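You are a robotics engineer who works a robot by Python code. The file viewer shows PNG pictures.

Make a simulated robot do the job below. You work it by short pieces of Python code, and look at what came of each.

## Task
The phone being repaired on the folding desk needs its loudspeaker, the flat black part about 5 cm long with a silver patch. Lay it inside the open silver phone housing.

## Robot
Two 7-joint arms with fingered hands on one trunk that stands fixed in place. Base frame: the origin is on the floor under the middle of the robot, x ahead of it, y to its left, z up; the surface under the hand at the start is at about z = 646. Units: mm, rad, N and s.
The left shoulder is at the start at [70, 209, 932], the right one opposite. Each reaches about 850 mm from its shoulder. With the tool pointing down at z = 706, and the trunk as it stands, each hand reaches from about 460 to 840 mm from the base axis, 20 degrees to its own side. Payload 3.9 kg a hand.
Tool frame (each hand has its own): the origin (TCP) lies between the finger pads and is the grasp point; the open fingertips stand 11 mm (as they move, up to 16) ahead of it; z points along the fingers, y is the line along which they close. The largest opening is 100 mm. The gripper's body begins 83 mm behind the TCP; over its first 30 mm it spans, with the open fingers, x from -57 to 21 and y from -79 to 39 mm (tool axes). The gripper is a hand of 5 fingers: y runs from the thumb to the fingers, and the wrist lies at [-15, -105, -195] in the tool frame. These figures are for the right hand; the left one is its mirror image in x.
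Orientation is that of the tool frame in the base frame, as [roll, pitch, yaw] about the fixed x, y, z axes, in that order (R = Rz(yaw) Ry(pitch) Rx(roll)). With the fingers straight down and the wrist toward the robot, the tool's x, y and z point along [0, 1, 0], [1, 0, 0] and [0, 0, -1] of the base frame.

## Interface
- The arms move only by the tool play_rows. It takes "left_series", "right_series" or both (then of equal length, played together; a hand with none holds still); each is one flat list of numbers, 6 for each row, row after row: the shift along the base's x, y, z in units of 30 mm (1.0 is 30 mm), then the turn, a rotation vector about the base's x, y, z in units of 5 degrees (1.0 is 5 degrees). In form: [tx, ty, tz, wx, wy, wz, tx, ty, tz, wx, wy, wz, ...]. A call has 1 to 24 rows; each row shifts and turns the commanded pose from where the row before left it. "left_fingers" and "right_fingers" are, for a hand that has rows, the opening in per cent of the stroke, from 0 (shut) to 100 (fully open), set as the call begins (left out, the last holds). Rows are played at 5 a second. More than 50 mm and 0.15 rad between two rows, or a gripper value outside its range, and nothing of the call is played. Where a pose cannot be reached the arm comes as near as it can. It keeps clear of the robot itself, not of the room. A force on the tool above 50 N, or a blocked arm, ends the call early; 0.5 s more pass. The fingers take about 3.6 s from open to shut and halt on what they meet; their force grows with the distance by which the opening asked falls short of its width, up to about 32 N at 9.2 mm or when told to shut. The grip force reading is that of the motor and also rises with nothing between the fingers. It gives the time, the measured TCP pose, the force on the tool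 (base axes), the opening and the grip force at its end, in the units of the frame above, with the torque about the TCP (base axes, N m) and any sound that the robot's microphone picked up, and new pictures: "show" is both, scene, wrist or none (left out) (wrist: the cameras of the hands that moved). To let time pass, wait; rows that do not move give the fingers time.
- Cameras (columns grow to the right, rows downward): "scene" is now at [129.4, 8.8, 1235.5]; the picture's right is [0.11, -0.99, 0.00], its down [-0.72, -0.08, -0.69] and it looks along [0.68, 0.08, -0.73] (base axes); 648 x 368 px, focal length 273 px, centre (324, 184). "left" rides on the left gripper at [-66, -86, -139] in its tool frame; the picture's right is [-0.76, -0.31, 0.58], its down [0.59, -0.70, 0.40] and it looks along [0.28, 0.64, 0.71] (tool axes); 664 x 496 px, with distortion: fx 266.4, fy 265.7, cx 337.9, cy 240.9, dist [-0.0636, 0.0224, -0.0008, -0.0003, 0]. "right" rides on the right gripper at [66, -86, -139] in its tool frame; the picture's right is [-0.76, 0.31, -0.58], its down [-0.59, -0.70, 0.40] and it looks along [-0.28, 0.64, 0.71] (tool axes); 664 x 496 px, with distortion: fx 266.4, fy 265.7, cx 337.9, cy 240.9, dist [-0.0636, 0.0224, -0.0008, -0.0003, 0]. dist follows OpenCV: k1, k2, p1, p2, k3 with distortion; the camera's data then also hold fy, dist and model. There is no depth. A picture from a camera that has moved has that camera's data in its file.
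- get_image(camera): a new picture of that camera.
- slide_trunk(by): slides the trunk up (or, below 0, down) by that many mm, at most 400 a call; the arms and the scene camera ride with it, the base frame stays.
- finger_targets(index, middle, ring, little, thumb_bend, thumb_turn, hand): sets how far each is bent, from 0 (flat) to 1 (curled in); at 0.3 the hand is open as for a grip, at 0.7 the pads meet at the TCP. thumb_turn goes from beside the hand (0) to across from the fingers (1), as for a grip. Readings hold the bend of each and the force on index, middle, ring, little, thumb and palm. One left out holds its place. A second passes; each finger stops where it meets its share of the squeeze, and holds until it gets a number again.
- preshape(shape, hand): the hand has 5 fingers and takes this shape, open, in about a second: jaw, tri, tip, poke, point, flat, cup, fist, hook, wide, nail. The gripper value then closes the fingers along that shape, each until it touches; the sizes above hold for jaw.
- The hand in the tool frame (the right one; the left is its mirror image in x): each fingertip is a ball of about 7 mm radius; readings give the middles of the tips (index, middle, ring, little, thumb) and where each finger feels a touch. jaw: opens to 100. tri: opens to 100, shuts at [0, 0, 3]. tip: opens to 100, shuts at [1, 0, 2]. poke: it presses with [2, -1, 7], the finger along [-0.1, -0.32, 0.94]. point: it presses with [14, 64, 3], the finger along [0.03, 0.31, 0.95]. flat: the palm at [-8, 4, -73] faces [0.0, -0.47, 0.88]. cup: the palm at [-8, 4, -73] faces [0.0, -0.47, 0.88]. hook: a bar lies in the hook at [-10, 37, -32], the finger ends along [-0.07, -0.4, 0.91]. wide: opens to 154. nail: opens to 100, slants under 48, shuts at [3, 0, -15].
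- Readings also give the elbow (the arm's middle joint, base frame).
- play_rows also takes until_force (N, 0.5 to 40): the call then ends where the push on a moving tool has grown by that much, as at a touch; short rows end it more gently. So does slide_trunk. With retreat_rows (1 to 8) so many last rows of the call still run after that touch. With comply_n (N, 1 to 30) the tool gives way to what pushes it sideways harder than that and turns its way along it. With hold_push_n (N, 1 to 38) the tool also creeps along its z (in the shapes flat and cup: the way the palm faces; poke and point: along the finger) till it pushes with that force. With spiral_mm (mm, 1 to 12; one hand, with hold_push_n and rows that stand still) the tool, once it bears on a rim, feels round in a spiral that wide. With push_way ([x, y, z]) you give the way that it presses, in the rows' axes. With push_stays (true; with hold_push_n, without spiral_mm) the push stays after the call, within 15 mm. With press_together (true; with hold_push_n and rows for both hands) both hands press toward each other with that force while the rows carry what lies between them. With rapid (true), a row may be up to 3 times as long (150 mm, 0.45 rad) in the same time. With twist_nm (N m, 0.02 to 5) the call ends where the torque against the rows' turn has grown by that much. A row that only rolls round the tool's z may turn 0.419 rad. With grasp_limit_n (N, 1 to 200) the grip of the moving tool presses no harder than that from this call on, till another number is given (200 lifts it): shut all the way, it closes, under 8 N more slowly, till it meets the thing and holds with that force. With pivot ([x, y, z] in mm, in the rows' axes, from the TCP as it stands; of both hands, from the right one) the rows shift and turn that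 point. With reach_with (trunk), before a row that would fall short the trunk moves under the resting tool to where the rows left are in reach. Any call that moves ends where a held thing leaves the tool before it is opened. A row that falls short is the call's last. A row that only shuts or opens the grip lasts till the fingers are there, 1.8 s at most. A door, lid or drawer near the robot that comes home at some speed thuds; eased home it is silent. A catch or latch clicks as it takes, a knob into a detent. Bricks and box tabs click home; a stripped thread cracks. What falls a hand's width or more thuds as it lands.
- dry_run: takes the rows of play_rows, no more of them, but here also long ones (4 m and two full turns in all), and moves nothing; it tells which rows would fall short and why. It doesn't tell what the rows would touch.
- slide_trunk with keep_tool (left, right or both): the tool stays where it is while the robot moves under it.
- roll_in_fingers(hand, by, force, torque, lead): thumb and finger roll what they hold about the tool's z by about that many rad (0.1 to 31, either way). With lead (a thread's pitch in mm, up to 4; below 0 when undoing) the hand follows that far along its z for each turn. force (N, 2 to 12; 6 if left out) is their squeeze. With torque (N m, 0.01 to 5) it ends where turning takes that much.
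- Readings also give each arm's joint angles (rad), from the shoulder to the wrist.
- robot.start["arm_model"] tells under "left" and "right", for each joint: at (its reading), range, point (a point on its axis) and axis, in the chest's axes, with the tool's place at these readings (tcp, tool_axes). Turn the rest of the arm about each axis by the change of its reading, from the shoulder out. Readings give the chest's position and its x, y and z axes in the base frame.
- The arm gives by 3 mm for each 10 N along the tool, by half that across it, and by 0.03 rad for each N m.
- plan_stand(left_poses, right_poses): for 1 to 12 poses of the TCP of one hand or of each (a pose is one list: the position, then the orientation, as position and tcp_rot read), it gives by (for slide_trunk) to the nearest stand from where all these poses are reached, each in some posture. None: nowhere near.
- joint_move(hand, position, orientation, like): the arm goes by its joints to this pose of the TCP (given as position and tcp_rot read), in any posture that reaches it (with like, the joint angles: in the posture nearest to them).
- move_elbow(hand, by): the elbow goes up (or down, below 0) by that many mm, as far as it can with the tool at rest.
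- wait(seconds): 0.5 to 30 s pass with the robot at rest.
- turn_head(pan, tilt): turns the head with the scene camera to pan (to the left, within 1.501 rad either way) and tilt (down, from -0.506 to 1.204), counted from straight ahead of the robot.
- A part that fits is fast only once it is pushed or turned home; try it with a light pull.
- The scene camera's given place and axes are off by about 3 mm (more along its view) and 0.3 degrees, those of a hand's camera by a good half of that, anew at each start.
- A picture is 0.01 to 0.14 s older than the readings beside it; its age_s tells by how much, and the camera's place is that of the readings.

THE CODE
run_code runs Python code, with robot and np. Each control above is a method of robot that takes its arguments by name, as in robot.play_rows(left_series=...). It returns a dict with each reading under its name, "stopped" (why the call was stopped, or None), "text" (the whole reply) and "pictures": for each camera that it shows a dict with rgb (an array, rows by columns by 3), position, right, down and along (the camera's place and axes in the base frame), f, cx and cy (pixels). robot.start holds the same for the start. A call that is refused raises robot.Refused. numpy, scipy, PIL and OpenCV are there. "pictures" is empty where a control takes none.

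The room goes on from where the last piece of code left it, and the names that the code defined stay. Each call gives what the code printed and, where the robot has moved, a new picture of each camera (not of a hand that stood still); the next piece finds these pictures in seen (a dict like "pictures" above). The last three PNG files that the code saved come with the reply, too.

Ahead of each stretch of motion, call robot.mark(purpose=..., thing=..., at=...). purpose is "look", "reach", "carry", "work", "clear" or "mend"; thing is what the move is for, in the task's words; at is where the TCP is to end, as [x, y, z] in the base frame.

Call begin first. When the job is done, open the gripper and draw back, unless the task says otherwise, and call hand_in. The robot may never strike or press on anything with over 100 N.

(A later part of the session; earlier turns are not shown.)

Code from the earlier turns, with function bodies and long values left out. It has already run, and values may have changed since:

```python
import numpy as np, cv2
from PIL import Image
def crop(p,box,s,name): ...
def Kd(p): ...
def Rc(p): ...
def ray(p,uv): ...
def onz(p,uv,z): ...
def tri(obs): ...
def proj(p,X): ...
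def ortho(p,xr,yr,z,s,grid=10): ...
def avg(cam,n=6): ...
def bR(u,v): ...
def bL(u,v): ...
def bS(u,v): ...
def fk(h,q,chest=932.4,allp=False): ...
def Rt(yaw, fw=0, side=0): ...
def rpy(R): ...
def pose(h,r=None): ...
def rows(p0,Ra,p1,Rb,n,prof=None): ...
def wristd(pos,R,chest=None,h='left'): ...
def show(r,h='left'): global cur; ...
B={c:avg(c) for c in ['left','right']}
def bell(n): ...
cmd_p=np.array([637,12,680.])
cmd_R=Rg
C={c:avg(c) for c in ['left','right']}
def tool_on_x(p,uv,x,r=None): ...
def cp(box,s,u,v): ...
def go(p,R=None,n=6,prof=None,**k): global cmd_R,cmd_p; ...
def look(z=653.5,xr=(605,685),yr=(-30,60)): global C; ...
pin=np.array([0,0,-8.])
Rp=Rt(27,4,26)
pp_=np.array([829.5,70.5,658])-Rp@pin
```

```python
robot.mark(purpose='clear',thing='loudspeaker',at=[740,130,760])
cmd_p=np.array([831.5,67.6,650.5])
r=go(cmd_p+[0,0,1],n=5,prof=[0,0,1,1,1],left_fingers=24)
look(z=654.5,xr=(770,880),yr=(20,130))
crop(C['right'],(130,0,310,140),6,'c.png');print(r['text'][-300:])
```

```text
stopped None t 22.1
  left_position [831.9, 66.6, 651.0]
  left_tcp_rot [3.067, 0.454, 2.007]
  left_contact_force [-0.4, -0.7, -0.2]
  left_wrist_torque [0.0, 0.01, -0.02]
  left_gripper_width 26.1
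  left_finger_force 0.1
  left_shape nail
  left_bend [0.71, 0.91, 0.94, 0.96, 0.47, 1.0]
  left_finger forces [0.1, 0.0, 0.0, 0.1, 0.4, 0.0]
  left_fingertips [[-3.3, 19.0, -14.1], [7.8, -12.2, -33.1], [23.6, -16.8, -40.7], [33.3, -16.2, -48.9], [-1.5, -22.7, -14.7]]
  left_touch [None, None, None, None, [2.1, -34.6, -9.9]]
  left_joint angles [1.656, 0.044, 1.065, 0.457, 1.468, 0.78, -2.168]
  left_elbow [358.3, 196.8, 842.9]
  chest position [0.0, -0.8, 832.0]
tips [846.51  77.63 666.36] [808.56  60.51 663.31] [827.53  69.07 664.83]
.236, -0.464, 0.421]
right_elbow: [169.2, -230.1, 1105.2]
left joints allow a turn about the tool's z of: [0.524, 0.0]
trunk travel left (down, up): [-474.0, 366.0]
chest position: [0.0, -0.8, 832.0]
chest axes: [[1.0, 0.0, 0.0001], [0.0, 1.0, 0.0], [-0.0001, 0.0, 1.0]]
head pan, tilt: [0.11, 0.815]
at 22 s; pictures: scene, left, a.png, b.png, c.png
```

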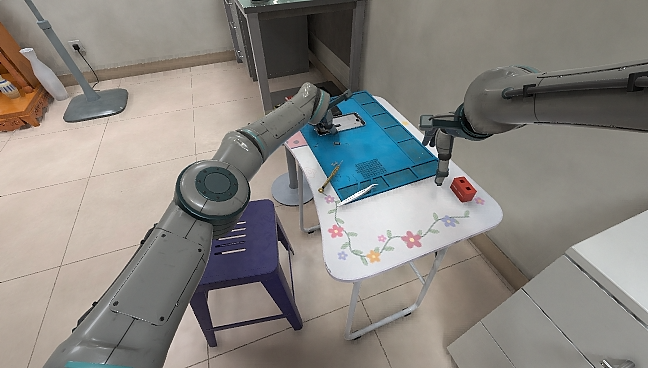

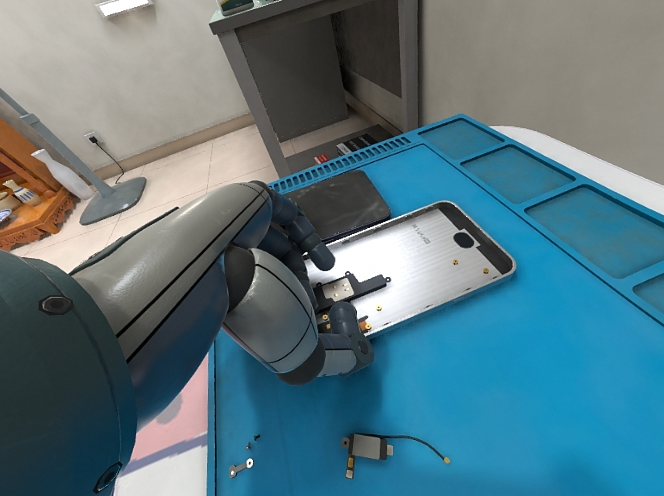

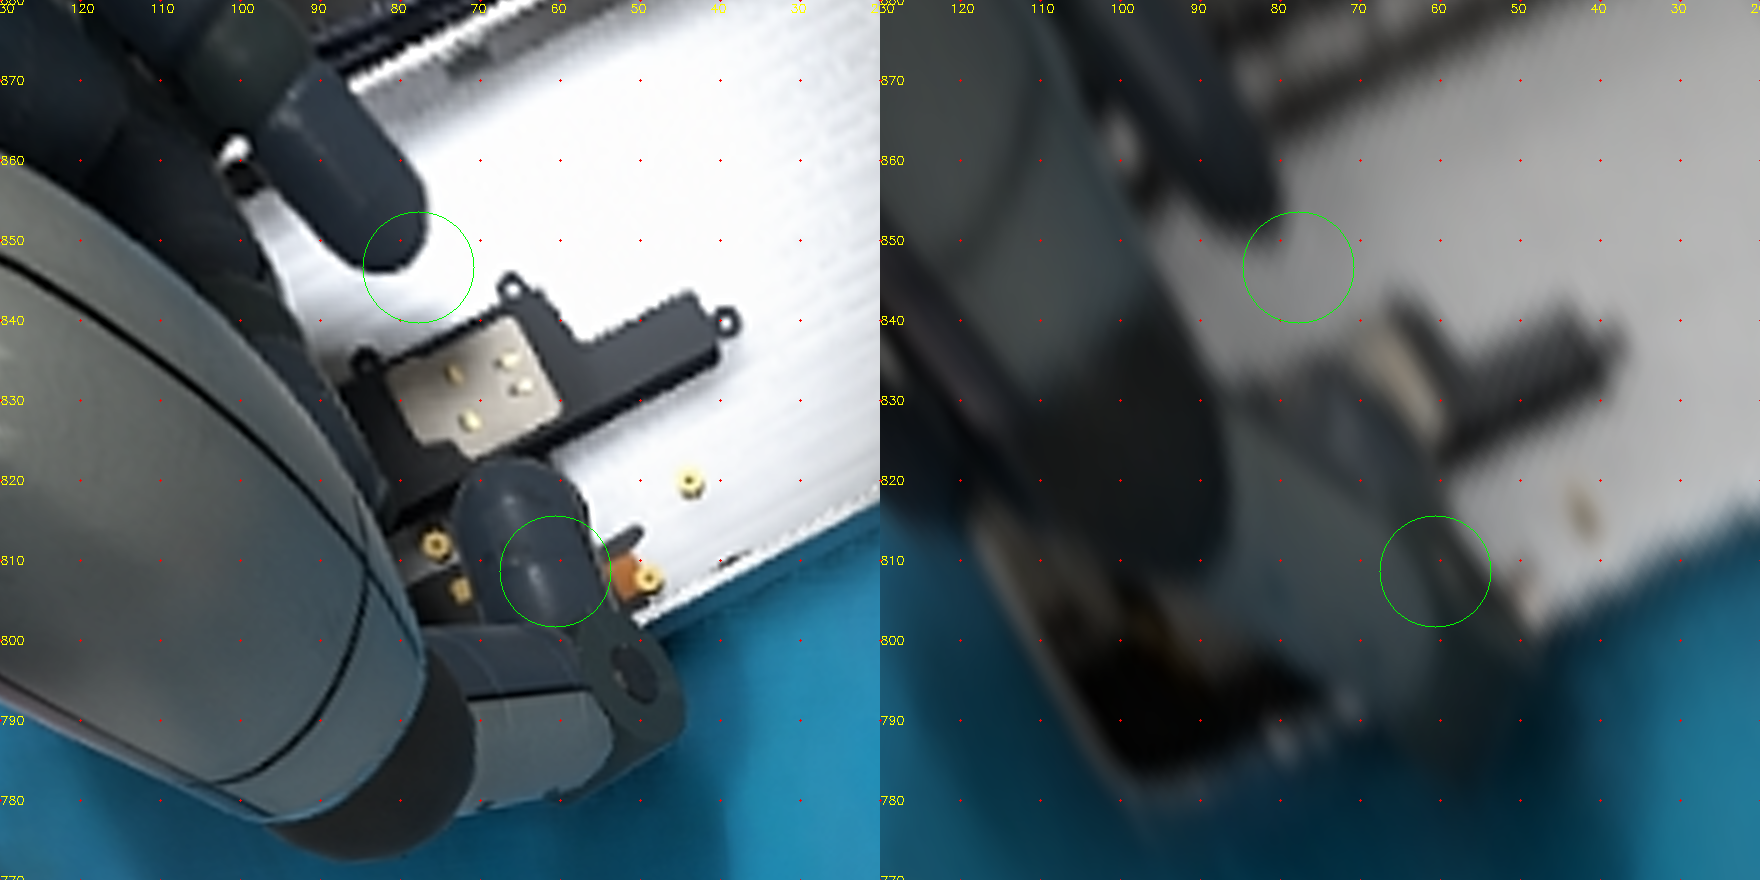

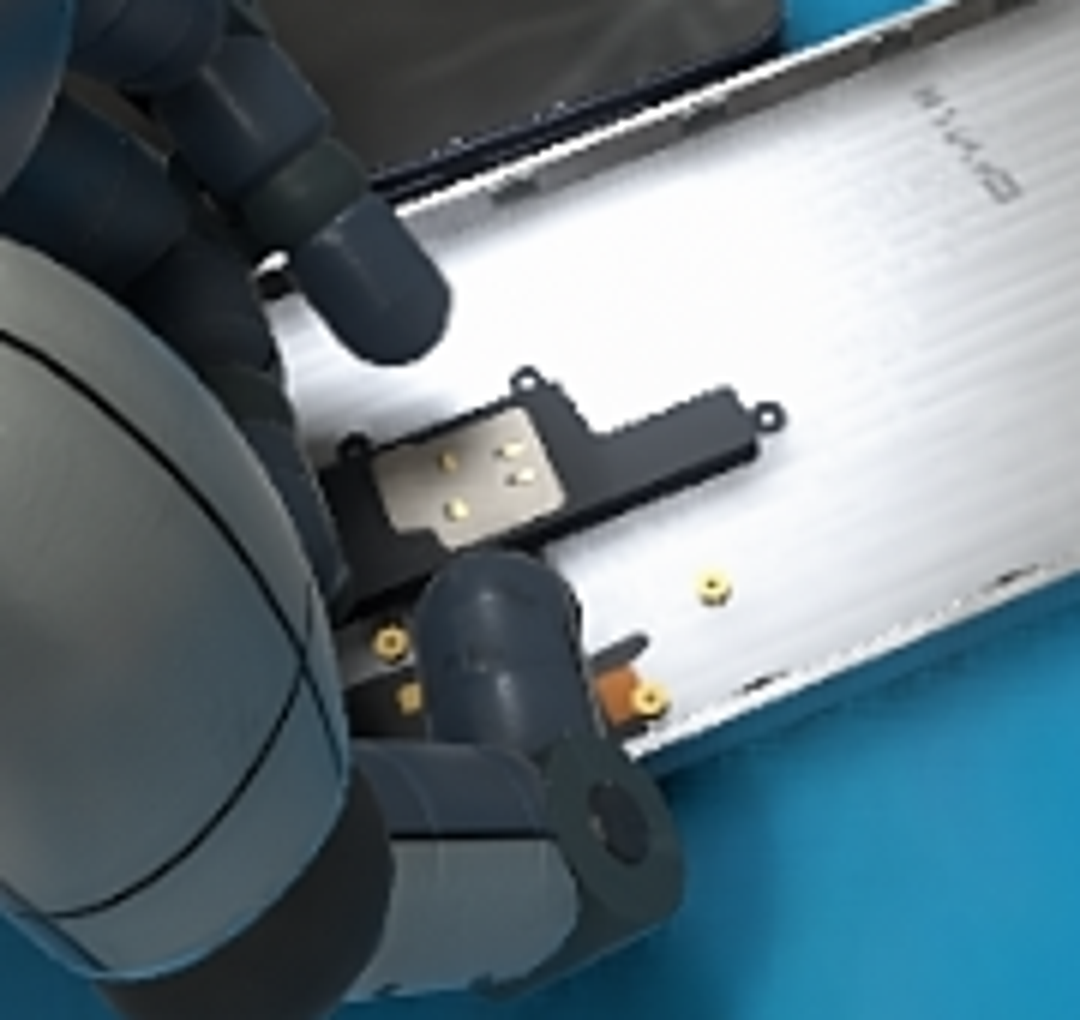

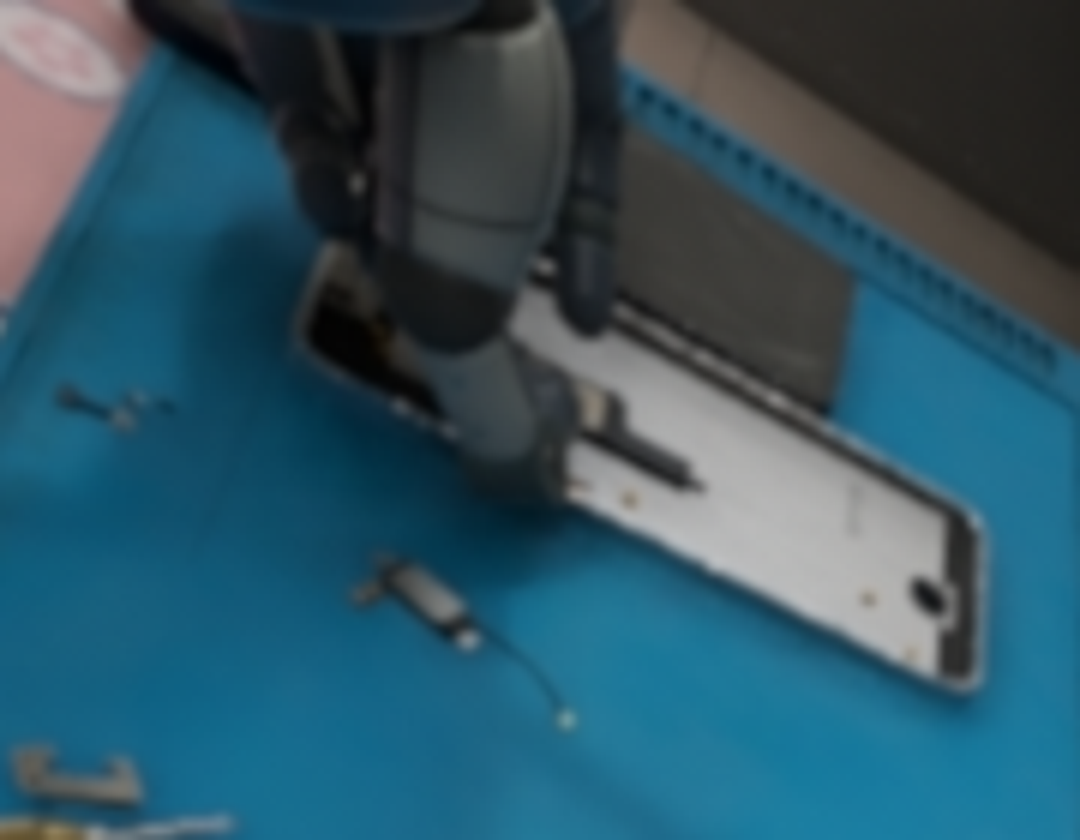

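```python
r=go(cmd_p+[-1,0,36],n=4,prof=[1,2,3,3])
if r['stopped'] is None:
    r=go([740,130,760],Rt(15,2,10),n=10,left_fingers=100)
F={c:avg(c) for c in ['left','right']}
Image.fromarray(np.hstack([ortho(F[c],(760,930),(-50,150),654.5,4,20) for c in ['left','right']])).save('a.png')
Image.fromarray(np.hstack([cv2.resize(D['right']['rgb'][0:300,0:380],None,fx=2.2,fy=2.2,interpolation=cv2.INTER_CUBIC) for D in (B,F)])).save('b.png')
```

```text
stopped None t 23.3
  left_position [831.4, 64.9, 686.3]
  left_tcp_rot [3.062, 0.455, 2.004]
  left_contact_force [-0.4, -0.5, 0.2]
  left_wrist_torque [0.01, 0.02, 0.02]
  left_gripper_width 25.1
  left_finger_force 0.0
  left_shape nail
  left_bend [0.71, 0.91, 0.94, 0.96, 0.48, 1.0]
  left_finger forces [0.1, 0.0, 0.0, 0.1, 0.0, 0.0]
  left_fingertips [[-3.3, 19.0, -14.1], [7.8, -12.2, -33.1], [23.6, -16.8, -40.7], [33.3, -16.2, -48.9], [-2.5, -19.8, -15.0]]
  left_joint angles [1.716, 0.049, 1.077, 0.466, 1.478, 0.843, -2.213]
  left_elbow [359.4, 196.2, 860.8]
  chest position [0.1, -0.8, 832.0]
stopped None t 25.7
  left_position [741.6, 129.0, 758.4]
  left_tcp_rot [3.108, 0.178, 1.826]
  left_contact_force [0.7, -0.1, -0.3]
  left_wrist_torque [-0.01, 0.01, 0.0]
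  left_gripper_width 99.7
  left_finger_force 0.1
  left_shape nail
  left_bend [0.3, 0.91, 0.94, 0.96, 0.28, 0.98]
  left_finger forces [0.0, 0.1, 0.1, 0.1, 0.0, 0.1]
  left_fingertips [[-1.0, 56.4, -1.2], [7.8, -12.2, -33.1], [23.6, -16.8, -40.7], [33.3, -16.2, -48.9], [-0.3, -57.6, 3.3]]
  left_joint angles [2.093, 0.393, 0.972, 1.093, 1.429, 1.079, -2.419]
  left_elbow [316.2, 293.6, 955.0]
  chest position [0.1, -0.7, 832.0]
at 26 s; pictures: scene, left, a.png, b.png
```

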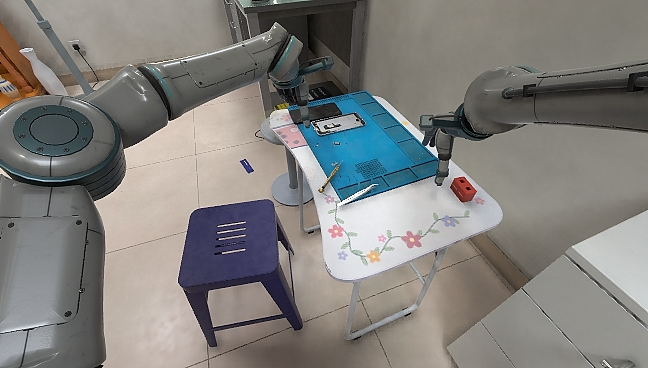

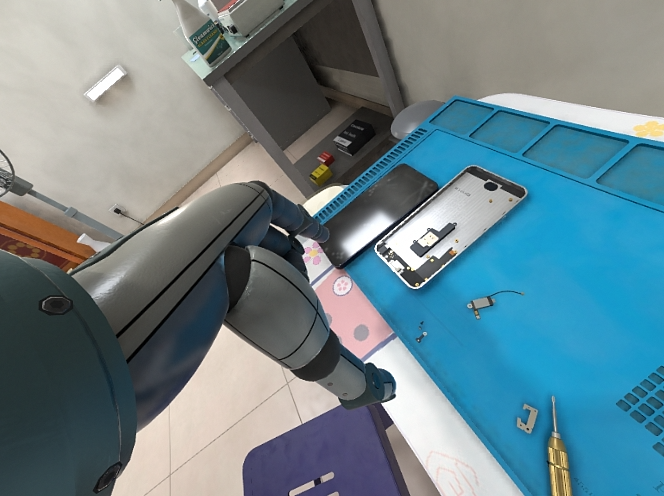

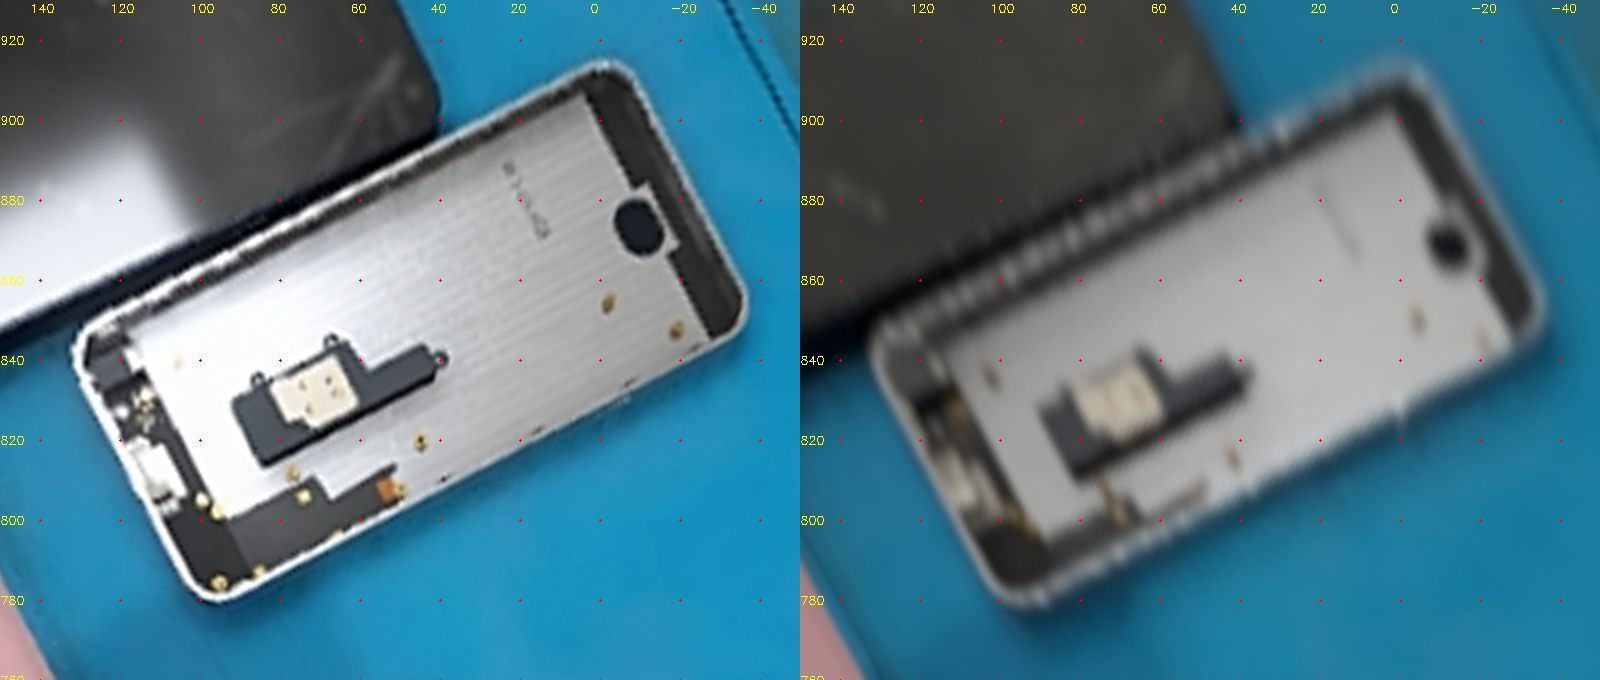

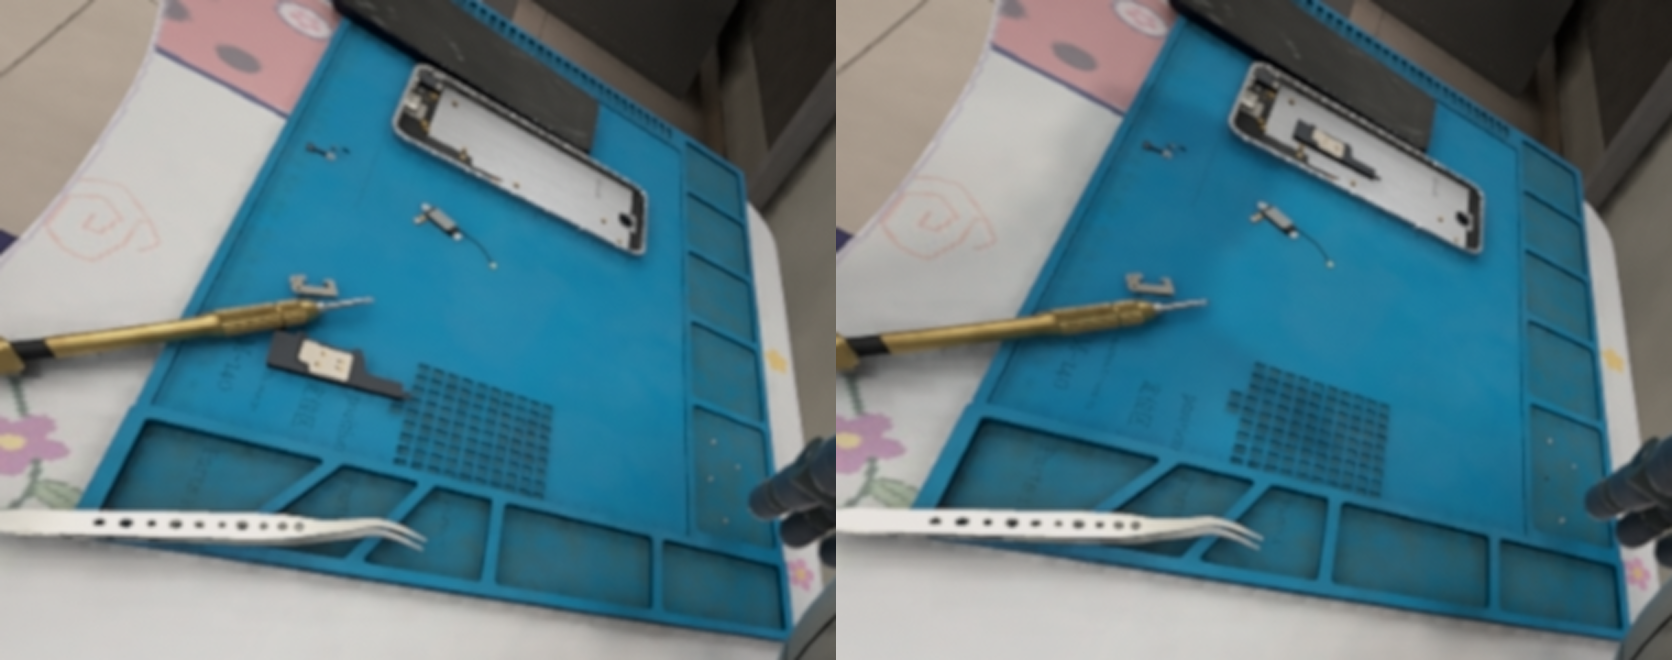

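Request:
hand_in()

```text
Handed in.
```

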